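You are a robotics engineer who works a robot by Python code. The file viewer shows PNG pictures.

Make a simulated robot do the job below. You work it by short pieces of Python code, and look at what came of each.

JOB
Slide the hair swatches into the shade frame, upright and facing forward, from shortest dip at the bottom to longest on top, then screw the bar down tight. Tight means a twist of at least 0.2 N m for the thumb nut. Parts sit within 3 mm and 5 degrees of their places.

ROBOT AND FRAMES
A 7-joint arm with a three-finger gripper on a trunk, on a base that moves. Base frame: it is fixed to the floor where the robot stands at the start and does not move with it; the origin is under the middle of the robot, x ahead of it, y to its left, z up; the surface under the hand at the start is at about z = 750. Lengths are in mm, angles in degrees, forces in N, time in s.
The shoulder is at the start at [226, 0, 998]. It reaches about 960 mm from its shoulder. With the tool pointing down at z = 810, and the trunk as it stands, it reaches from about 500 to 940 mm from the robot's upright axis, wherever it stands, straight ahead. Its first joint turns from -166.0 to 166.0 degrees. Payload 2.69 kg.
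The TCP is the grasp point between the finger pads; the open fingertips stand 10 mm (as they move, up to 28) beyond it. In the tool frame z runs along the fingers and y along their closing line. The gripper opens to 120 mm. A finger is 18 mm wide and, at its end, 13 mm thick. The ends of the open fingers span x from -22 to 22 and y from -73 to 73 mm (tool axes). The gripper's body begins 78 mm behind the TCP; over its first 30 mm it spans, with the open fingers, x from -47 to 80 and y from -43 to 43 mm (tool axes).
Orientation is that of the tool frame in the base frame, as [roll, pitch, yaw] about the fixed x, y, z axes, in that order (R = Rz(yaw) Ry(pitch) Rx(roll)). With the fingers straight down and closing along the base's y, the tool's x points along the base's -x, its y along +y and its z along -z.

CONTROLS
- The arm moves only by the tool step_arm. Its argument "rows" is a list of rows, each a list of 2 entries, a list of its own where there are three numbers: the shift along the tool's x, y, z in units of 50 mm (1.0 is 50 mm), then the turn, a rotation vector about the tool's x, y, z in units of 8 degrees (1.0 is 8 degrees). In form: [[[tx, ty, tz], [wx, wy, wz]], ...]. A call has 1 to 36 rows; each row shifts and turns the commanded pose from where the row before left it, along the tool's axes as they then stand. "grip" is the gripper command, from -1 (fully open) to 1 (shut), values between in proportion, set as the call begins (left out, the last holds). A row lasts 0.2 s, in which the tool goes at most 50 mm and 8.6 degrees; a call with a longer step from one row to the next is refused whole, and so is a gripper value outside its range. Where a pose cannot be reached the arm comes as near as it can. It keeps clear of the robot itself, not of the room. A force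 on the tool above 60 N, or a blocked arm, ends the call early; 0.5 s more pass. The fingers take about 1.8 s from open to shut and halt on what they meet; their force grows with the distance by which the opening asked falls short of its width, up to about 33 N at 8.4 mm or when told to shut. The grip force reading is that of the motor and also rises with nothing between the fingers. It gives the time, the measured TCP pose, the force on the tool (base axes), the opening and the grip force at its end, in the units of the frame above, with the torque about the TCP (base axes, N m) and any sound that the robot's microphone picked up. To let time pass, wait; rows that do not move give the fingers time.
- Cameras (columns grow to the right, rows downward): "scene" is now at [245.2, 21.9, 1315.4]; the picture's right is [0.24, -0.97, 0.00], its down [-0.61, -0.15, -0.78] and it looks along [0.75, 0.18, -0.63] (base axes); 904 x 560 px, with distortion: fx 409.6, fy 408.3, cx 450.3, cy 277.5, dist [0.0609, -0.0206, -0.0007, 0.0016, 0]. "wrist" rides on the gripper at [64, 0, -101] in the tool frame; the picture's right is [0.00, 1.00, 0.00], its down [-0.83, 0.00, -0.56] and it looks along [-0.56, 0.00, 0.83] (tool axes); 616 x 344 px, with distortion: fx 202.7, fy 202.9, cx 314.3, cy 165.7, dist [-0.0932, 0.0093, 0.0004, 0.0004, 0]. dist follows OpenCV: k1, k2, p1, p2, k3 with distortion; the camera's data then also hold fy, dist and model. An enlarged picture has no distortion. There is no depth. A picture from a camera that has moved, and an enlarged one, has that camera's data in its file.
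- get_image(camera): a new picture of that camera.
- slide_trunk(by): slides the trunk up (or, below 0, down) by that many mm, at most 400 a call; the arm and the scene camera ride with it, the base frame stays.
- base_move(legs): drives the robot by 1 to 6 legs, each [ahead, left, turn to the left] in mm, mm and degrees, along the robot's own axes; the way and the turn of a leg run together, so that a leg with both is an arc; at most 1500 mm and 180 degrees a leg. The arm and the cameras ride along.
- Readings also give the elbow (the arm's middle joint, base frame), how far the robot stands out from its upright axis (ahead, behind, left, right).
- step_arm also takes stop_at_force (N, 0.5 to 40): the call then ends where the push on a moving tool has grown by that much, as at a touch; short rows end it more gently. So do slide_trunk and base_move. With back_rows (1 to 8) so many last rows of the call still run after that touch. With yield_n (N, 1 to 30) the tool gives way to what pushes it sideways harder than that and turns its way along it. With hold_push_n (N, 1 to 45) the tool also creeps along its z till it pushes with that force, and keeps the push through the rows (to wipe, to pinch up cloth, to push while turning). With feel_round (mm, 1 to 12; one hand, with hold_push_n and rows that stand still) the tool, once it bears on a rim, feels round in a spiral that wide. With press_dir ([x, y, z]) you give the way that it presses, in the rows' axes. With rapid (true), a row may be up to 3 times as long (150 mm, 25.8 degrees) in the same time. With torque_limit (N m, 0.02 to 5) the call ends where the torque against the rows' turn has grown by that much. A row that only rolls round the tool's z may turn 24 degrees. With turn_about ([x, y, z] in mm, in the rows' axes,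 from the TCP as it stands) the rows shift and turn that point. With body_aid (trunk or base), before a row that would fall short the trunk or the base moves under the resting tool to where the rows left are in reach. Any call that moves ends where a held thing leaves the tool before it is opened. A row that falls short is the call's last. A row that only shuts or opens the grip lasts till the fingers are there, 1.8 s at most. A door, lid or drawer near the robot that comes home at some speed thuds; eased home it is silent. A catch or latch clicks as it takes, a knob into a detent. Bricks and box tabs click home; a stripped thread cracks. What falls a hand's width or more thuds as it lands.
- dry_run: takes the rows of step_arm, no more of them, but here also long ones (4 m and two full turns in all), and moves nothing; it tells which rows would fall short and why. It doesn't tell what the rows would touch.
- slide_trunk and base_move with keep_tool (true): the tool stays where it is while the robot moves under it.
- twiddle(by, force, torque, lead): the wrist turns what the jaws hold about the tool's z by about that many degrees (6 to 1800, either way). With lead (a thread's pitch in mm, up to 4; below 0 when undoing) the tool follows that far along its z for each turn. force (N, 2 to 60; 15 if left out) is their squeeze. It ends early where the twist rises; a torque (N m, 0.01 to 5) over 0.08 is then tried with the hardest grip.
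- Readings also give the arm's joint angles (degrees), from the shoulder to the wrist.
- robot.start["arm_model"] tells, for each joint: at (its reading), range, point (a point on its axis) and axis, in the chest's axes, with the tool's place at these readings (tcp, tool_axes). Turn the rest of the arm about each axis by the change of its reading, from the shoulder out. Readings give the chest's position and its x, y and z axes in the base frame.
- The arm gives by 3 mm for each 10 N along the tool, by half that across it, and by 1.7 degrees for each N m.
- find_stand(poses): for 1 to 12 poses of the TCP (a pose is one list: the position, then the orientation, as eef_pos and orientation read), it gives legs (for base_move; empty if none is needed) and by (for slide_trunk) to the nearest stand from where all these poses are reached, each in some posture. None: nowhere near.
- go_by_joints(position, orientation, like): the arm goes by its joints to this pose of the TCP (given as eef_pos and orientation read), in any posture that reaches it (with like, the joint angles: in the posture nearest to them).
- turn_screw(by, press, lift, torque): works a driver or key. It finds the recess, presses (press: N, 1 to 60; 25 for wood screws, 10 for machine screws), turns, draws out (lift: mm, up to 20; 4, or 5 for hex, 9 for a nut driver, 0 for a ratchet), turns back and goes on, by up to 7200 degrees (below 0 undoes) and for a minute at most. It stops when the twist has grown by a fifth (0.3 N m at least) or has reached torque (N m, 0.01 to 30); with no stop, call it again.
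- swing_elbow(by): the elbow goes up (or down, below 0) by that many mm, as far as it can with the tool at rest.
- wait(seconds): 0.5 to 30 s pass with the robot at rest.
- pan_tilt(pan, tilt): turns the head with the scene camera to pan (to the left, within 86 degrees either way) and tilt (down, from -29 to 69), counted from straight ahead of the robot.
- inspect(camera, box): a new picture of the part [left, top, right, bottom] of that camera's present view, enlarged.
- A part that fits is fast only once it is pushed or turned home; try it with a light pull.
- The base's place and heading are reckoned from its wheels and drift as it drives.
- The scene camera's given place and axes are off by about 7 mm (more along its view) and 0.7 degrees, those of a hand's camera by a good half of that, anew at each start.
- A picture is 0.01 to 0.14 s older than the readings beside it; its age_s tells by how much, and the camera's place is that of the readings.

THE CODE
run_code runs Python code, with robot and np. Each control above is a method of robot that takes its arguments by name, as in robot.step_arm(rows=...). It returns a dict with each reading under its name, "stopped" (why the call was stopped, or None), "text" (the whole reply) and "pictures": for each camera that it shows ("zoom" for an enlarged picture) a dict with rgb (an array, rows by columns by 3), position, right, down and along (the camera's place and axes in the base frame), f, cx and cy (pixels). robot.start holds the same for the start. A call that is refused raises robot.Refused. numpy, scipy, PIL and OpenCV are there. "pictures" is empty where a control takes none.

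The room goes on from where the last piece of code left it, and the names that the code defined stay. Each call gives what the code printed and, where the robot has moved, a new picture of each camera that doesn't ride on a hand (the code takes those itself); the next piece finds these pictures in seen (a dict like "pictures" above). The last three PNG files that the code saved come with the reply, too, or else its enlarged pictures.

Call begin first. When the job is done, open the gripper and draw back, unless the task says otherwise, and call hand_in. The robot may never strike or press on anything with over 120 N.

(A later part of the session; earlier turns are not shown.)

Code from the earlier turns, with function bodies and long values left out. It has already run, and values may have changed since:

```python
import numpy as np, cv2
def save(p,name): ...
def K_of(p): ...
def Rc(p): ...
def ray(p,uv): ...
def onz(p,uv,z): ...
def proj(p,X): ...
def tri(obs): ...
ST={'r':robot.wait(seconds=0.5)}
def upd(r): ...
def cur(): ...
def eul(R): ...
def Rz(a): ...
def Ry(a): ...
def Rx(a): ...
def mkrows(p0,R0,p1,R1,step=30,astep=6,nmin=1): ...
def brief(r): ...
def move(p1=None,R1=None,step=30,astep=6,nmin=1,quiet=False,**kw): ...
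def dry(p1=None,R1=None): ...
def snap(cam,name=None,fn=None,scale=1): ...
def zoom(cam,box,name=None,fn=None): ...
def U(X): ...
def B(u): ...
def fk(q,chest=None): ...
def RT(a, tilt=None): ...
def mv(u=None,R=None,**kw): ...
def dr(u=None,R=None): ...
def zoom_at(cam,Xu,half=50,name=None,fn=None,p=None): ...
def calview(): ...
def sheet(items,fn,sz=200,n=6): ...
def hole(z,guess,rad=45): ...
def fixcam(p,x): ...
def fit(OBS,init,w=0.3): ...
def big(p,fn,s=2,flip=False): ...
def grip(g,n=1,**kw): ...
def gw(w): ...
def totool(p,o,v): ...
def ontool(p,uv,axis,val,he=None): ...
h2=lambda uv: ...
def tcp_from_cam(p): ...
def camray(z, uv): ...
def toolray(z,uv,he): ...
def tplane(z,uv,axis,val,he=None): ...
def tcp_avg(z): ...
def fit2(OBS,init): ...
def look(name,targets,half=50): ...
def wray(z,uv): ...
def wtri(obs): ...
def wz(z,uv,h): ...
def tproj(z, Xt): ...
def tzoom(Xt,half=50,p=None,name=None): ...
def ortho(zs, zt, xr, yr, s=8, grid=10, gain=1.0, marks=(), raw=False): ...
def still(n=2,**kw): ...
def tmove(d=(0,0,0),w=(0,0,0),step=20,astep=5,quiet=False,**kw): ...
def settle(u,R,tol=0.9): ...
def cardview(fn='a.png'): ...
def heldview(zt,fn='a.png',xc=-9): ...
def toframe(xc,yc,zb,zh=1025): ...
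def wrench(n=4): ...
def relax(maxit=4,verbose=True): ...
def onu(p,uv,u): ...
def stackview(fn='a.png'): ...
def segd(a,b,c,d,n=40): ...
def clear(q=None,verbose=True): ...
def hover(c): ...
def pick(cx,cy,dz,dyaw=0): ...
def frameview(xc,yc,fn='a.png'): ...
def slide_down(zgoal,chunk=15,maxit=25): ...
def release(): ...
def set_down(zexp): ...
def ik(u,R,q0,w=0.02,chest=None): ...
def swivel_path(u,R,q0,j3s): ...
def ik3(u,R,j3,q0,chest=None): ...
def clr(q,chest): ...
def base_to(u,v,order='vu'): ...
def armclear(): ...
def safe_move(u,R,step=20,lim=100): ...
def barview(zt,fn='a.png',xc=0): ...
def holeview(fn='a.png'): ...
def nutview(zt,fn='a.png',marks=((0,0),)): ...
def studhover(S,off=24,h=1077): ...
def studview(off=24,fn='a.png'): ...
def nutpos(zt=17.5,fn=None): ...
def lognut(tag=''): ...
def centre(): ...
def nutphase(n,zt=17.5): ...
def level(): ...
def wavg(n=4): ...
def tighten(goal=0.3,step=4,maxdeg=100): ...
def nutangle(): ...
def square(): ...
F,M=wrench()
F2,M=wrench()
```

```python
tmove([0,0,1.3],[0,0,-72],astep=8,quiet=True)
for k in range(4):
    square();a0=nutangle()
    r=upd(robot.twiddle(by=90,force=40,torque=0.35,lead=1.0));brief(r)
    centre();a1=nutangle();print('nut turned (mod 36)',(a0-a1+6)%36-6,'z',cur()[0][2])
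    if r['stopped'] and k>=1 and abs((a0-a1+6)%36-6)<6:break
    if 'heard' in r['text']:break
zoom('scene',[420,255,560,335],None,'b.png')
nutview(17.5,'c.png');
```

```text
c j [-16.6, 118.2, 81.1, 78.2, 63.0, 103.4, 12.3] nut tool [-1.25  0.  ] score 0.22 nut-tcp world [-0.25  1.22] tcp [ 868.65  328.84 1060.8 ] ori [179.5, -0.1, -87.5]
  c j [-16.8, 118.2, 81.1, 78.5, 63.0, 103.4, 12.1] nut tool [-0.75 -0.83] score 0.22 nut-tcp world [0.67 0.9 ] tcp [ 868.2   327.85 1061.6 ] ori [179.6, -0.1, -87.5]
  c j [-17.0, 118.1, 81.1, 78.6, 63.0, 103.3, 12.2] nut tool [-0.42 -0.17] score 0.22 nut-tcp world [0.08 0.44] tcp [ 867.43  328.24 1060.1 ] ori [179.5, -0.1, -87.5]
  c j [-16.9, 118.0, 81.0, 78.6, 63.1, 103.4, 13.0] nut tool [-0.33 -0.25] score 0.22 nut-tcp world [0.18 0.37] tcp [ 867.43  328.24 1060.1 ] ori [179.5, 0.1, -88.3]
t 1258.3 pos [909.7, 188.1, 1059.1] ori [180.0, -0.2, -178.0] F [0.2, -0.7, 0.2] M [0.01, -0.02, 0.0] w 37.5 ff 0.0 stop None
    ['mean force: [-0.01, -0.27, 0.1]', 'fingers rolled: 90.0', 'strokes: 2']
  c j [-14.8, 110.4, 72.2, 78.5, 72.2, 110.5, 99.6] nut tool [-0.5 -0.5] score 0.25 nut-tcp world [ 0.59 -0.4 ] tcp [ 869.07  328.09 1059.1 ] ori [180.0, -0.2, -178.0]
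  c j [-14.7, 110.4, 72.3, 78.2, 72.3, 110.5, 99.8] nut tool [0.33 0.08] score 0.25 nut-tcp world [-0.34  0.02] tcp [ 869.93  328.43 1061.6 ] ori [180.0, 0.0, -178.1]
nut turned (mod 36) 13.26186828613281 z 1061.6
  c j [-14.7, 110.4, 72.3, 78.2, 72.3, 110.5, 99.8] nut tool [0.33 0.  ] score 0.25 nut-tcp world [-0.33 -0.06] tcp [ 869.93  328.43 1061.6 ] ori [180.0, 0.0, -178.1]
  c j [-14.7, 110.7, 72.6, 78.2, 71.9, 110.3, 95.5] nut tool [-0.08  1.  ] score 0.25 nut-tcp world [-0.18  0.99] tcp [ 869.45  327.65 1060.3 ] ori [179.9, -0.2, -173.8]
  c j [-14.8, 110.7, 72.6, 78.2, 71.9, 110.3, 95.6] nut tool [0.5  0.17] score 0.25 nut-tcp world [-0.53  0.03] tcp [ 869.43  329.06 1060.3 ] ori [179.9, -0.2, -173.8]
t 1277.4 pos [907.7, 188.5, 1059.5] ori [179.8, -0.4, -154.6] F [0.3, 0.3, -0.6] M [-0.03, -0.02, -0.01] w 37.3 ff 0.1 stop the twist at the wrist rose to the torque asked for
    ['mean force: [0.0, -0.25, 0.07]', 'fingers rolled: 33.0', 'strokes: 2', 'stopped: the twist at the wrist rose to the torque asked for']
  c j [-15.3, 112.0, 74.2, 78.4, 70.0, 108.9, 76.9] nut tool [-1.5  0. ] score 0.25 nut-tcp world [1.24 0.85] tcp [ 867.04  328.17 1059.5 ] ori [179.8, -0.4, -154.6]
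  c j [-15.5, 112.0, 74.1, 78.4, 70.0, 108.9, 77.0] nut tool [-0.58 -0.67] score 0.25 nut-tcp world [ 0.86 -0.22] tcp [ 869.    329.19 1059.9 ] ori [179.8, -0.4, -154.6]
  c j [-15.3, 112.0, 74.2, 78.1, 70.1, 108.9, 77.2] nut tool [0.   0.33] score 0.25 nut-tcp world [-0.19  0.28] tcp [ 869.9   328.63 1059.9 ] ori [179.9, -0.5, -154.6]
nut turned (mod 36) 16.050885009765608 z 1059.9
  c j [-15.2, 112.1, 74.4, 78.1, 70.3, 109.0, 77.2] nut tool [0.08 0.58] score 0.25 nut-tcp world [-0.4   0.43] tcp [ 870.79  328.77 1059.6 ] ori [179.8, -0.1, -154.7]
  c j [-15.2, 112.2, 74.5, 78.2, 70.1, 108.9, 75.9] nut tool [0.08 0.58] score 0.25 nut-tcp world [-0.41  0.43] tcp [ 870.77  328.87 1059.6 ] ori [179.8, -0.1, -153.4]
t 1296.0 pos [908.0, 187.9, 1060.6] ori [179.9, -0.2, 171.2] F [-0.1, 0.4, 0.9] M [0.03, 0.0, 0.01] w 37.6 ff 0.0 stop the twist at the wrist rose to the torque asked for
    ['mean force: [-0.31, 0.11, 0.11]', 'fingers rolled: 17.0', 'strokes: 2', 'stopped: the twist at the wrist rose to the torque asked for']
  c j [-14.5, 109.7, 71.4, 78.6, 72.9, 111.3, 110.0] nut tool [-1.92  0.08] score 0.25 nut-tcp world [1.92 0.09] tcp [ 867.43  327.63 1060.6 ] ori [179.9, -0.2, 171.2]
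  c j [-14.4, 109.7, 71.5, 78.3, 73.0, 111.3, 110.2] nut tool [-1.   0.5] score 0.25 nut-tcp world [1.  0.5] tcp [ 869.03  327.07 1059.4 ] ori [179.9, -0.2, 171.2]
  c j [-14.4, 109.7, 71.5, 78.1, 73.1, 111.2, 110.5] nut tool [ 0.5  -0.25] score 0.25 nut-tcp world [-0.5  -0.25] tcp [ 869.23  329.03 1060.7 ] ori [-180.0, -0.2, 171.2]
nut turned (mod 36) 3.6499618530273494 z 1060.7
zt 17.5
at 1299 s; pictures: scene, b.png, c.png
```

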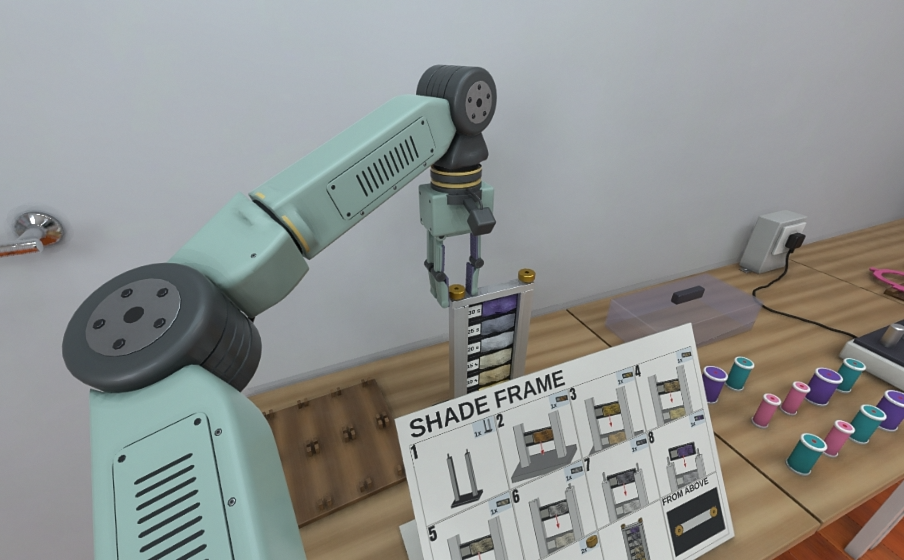

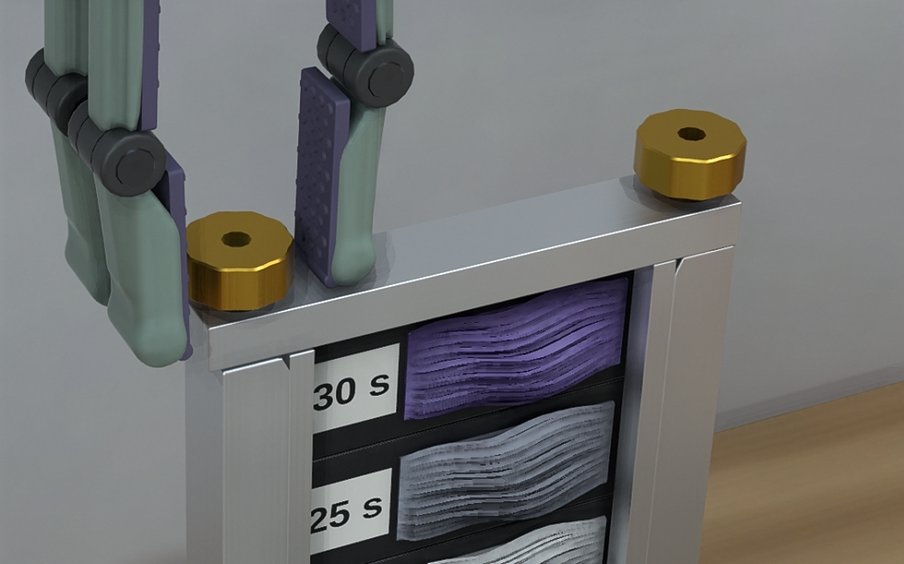

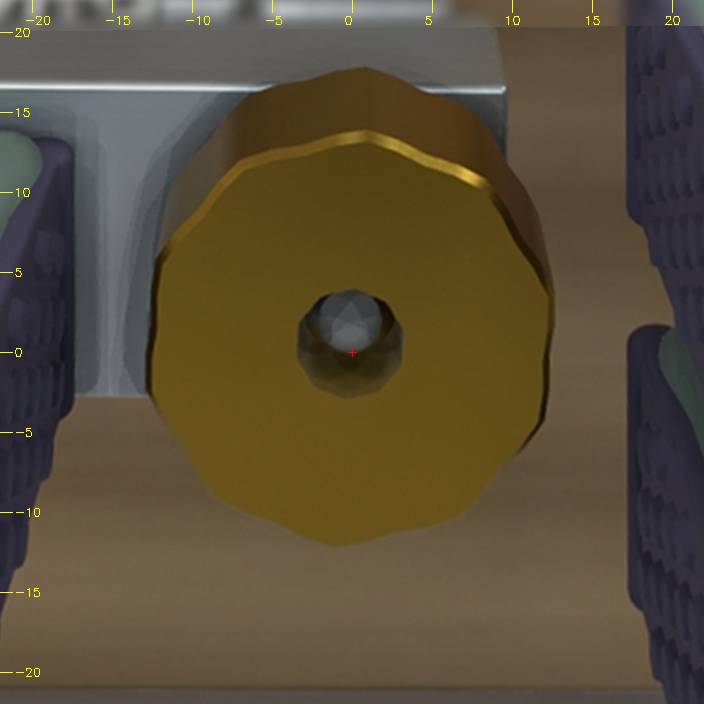

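```python
grip(gw(40));tmove([0,0,-30],step=10,stop_at_force=4,quiet=True)
mv([868.3,211,1088],RT(-70),step=15,quiet=True);settle([868.3,211,1082],RT(-70))
zt=cur()[0][2]-1043;n,s=nutpos(zt,'a.png');print(n,s)
if s>0.15 and np.linalg.norm(n)<5:
    tmove([n[0],n[1],0],quiet=True)
    r=tmove([0,0,cur()[0][2]-1060.3],step=4,stop_at_force=3)
    for k in range(3):
        square();a0=nutangle()
        r=upd(robot.twiddle(by=60,force=40,torque=0.35,lead=1.0));brief(r)
        centre();a1=nutangle();d=(a0-a1+6)%36-6;print('nut turned (mod 36)',d,'z',cur()[0][2])
        if (r['stopped'] and abs(d)<6) or 'heard' in r['text']:break
zoom('scene',[420,255,560,335],None,'b.png')
nutview(17.5,'c.png');
```

```text
settled [ 868.44  208.72 1082.2 ] [-179.9, -0.2, -79.2] q [6.0, 118.5, 87.3, 56.6, 66.9, 107.1, 4.2]
[-2.17  0.83] 0.25
t 1311.0 pos [889.3, 74.6, 1060.0] ori [-179.9, -0.2, -79.3] F [-0.5, 0.1, -0.4] M [0.04, 0.0, -0.03] w 40.2 ff 0.1 stop None
    ["joints allow a turn about the tool's z of: [170.0, -170.0]"]
    U [ 866.68  212.8  1060.  ]
  c j [4.2, 117.1, 87.4, 60.2, 66.9, 105.4, 2.9] nut tool [1.25 1.  ] score 0.23 nut-tcp world [-0.52 -1.51] tcp [ 868.22  212.03 1062.1 ] ori [179.8, 0.2, -79.2]
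  c j [4.3, 117.1, 87.4, 60.1, 66.9, 105.4, 2.8] nut tool [0.5  0.33] score 0.24 nut-tcp world [-0.14 -0.58] tcp [ 868.45  211.86 1061.7 ] ori [179.8, 0.2, -79.2]
  c j [4.4, 118.0, 89.0, 60.0, 65.4, 104.6, -14.2] nut tool [0.08 0.  ] score 0.21 nut-tcp world [ 0.05 -0.07] tcp [ 867.4   210.79 1060.6 ] ori [179.8, 0.2, -61.9]
t 1331.5 pos [890.6, 71.7, 1061.5] ori [180.0, -0.2, -99.8] F [0.3, -0.1, 0.5] M [0.01, 0.02, -0.04] w 38.0 ff 0.0 stop None
    ['mean force: [0.02, -0.26, -0.27]', 'fingers rolled: 60.0', 'strokes: 2']
  c j [4.5, 115.2, 84.0, 60.2, 70.2, 106.8, 22.6] nut tool [-0.67  0.33] score 0.25 nut-tcp world [-0.32  0.67] tcp [ 868.52  210.15 1061.5 ] ori [180.0, -0.2, -99.8]
  c j [4.3, 115.2, 84.0, 60.3, 70.2, 106.8, 22.6] nut tool [0.42 0.75] score 0.24 nut-tcp world [-0.76 -0.41] tcp [ 869.    210.94 1060.6 ] ori [180.0, -0.2, -99.8]
  c j [4.2, 115.3, 83.9, 60.5, 70.1, 106.9, 22.5] nut tool [ 1.33 -0.08] score 0.25 nut-tcp world [ 0.07 -1.33] tcp [ 867.58  211.62 1063.1 ] ori [180.0, -0.1, -99.7]
nut turned (mod 36) 4.562039184570317 z 1061.5
  c j [4.4, 115.2, 83.9, 60.5, 70.1, 106.8, 22.3] nut tool [-1.17 -0.83] score 0.25 nut-tcp world [0.85 1.16] tcp [ 866.59  210.15 1061.2 ] ori [180.0, -0.1, -99.7]
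  c j [4.5, 115.2, 84.0, 60.1, 70.2, 106.9, 22.6] nut tool [0.   0.42] score 0.25 nut-tcp world [-0.42  0.01] tcp [ 868.75  210.6  1062.5 ] ori [180.0, -0.1, -99.7]
  c j [4.6, 115.1, 83.8, 60.1, 70.4, 107.1, 25.2] nut tool [0.   0.33] score 0.25 nut-tcp world [-0.33  0.02] tcp [ 868.75  210.6  1062.5 ] ori [-179.9, -0.3, -102.4]
t 1348.8 pos [890.7, 72.1, 1062.2] ori [-179.9, 0.0, -106.3] F [-0.3, -0.3, -0.5] M [0.01, -0.01, -0.01] w 37.9 ff 0.1 stop the twist at the wrist rose to the torque asked for
    ['mean force: [0.31, 0.07, 0.16]', 'fingers rolled: 1.0', 'strokes: 2', 'stopped: the twist at the wrist rose to the torque asked for']
  c j [4.6, 115.0, 83.5, 60.3, 70.8, 107.2, 28.8] nut tool [-0.25  0.  ] score 0.25 nut-tcp world [0.03 0.25] tcp [ 868.46  210.55 1062.2 ] ori [-179.9, 0.0, -106.3]
nut turned (mod 36) 4.081236267089835 z 1062.2
zt 17.5
at 1350 s; pictures: scene, a.png, b.png, c.png
```

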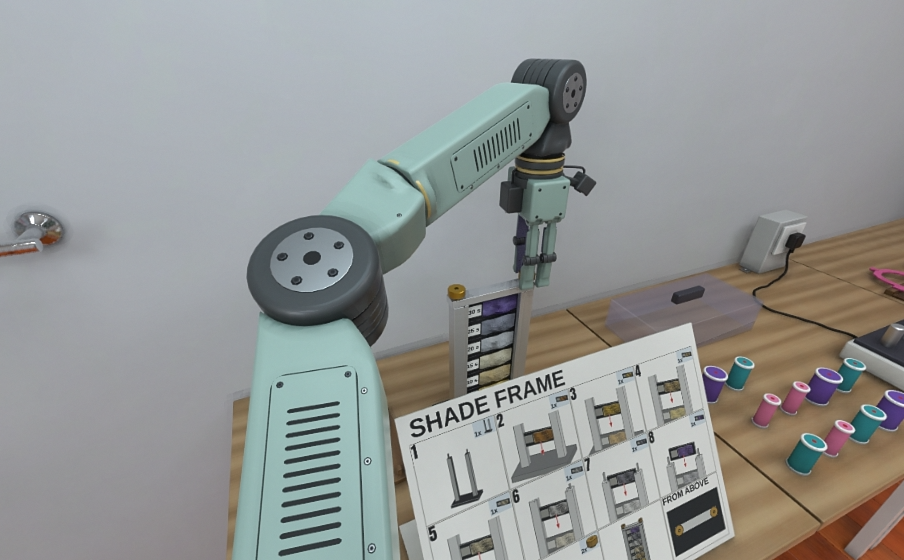

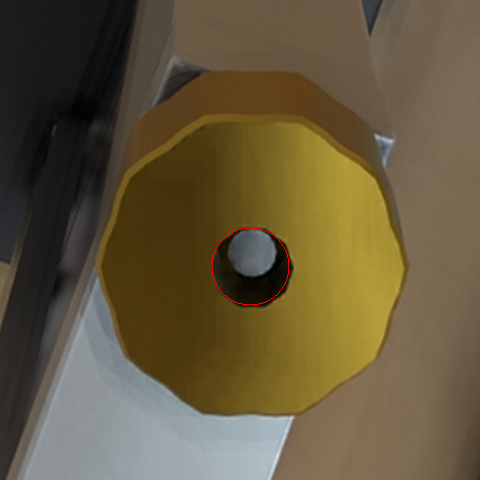

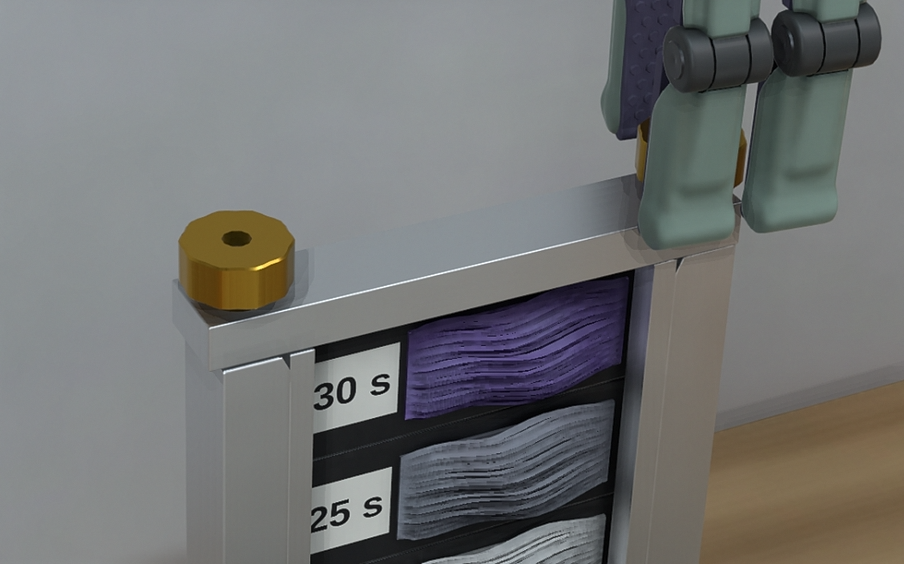

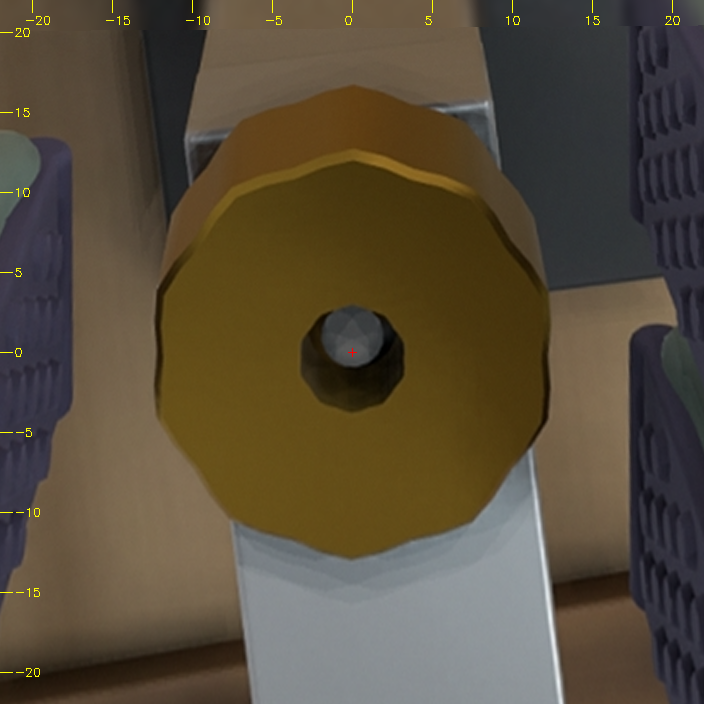

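```python
grip(gw(44));tmove([0,0,-34],step=10,stop_at_force=4,quiet=True)
mv([869,262,1100],RT(-90),step=15,quiet=True,grip=-1)
p,zs=look('fin1',[[869,270,1035]],130);big(zs[0],'a.png')
dr([760,270,1110],RT(-178))
mv([760,270,1110],RT(-178),step=20,quiet=True);clear()
p,zs=look('fin2',[[869,270,930]],110);big(zs[0],'b.png',flip=True)
zoom('scene',[400,255,580,400],None,'c.png')
```

```text
every row is in reach
   axis distances [(('hand', 'sheet top'), 187), (('upper', 'sheet top'), 191), (('upper', 'sheet left'), 191), (('hand', 'postL'), 197)] elbow [ 714.23  590.91 1181.05]
at 1358 s; pictures: scene, a.png, b.png, c.png
```

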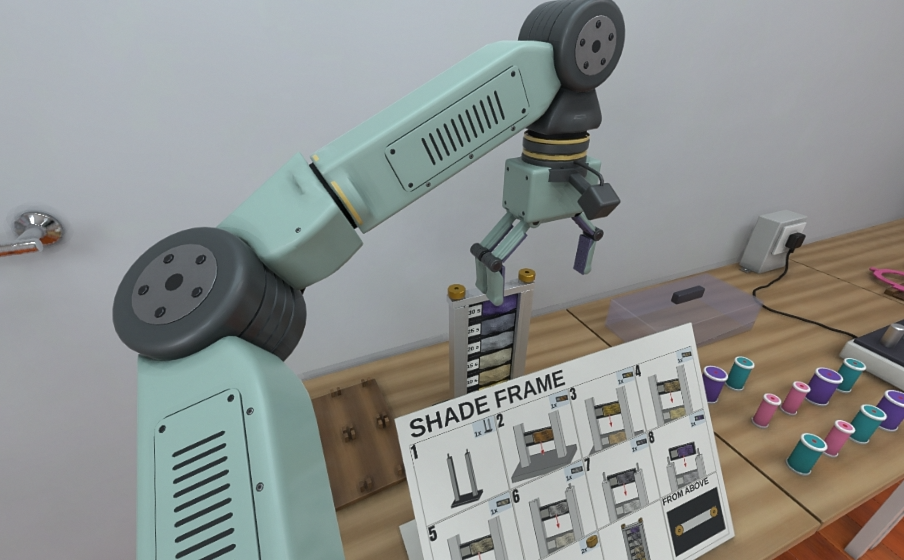

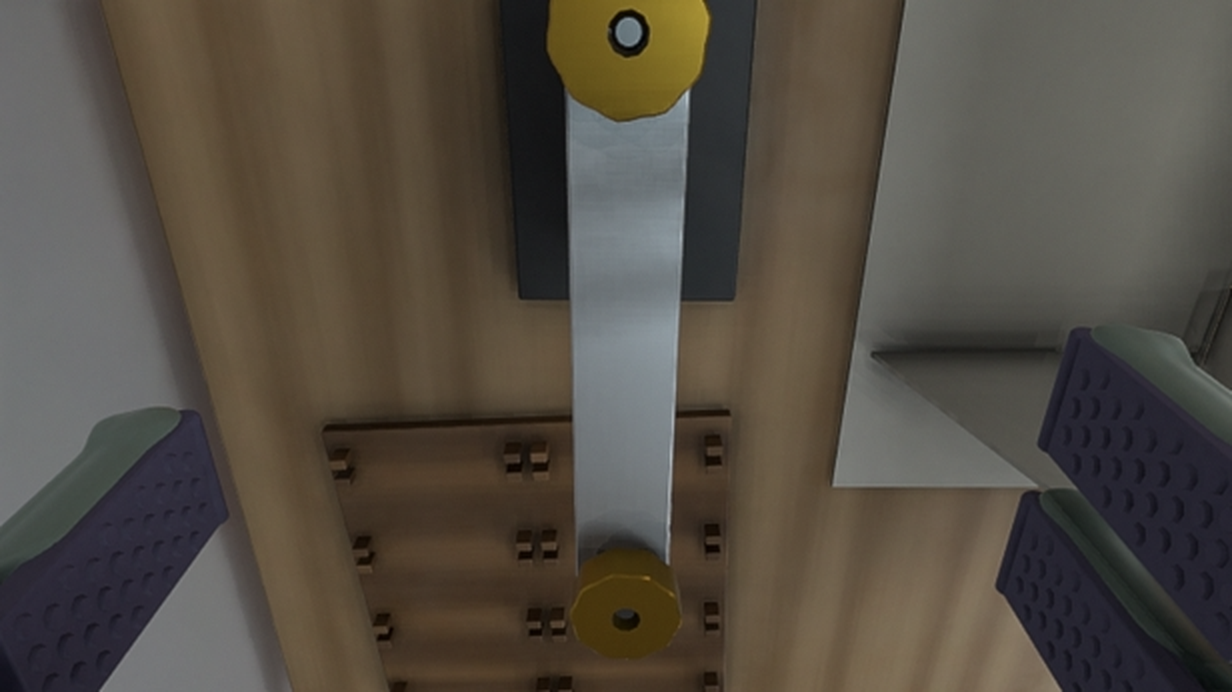

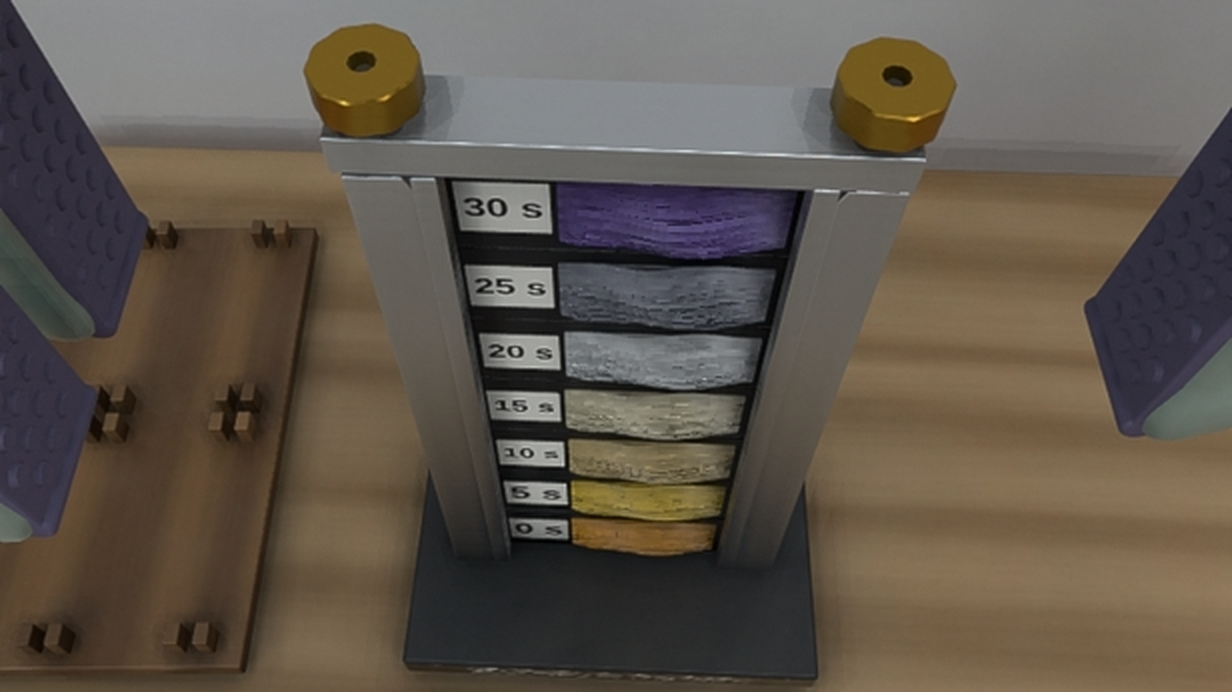

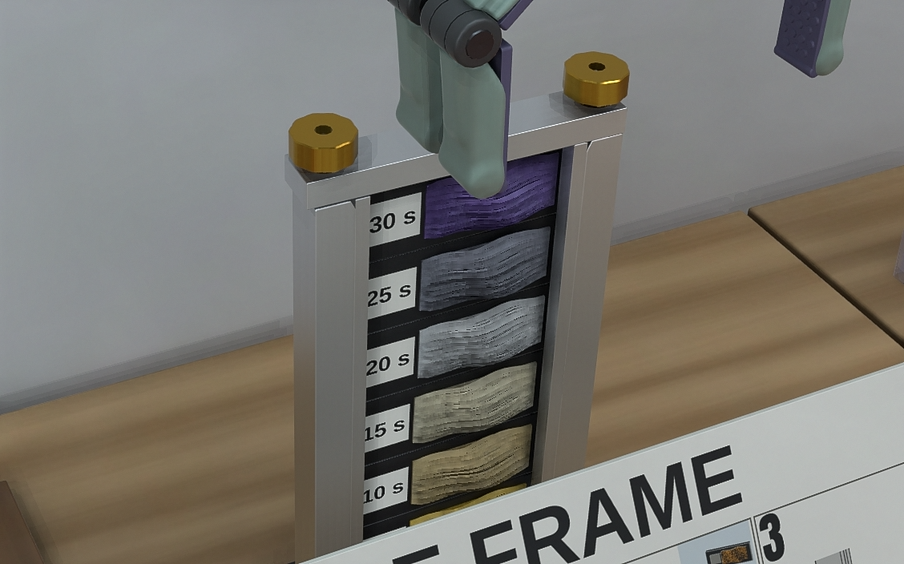

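```python
mv([720,330,1125],RT(-150),step=20,quiet=True)
r=upd(robot.base_move(legs=[[-180,0,0]]));brief(r)
upd(robot.pan_tilt(pan=-22,tilt=32))
r=upd(robot.wait(seconds=2));brief(r)
```

```text
t 1361.3 pos [585.6, 241.1, 1126.4] ori [180.0, 0.1, -159.1] F [-0.1, -0.6, 0.2] M [-0.02, 0.0, -0.01] w 119.9 ff 0.1 stop None
t 1364.3 pos [585.1, 241.2, 1126.3] ori [180.0, 0.1, -159.1] F [-0.1, 0.1, 0.0] M [-0.03, 0.01, 0.04] w 119.9 ff 0.0 stop None
    ['mean force: [0.1, 0.02, 0.22]']
at 1364 s; pictures: scene
```

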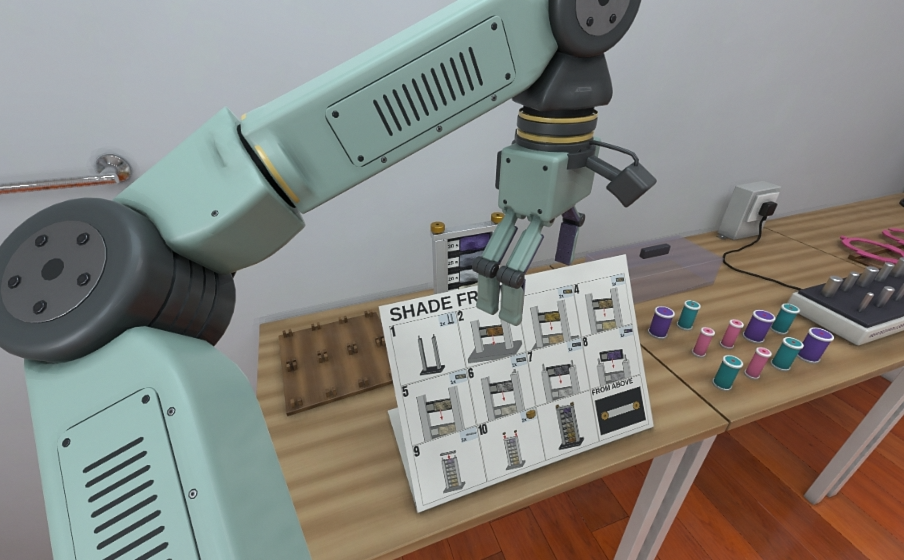

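Request:
hand_in()

```text
Handed in.
```

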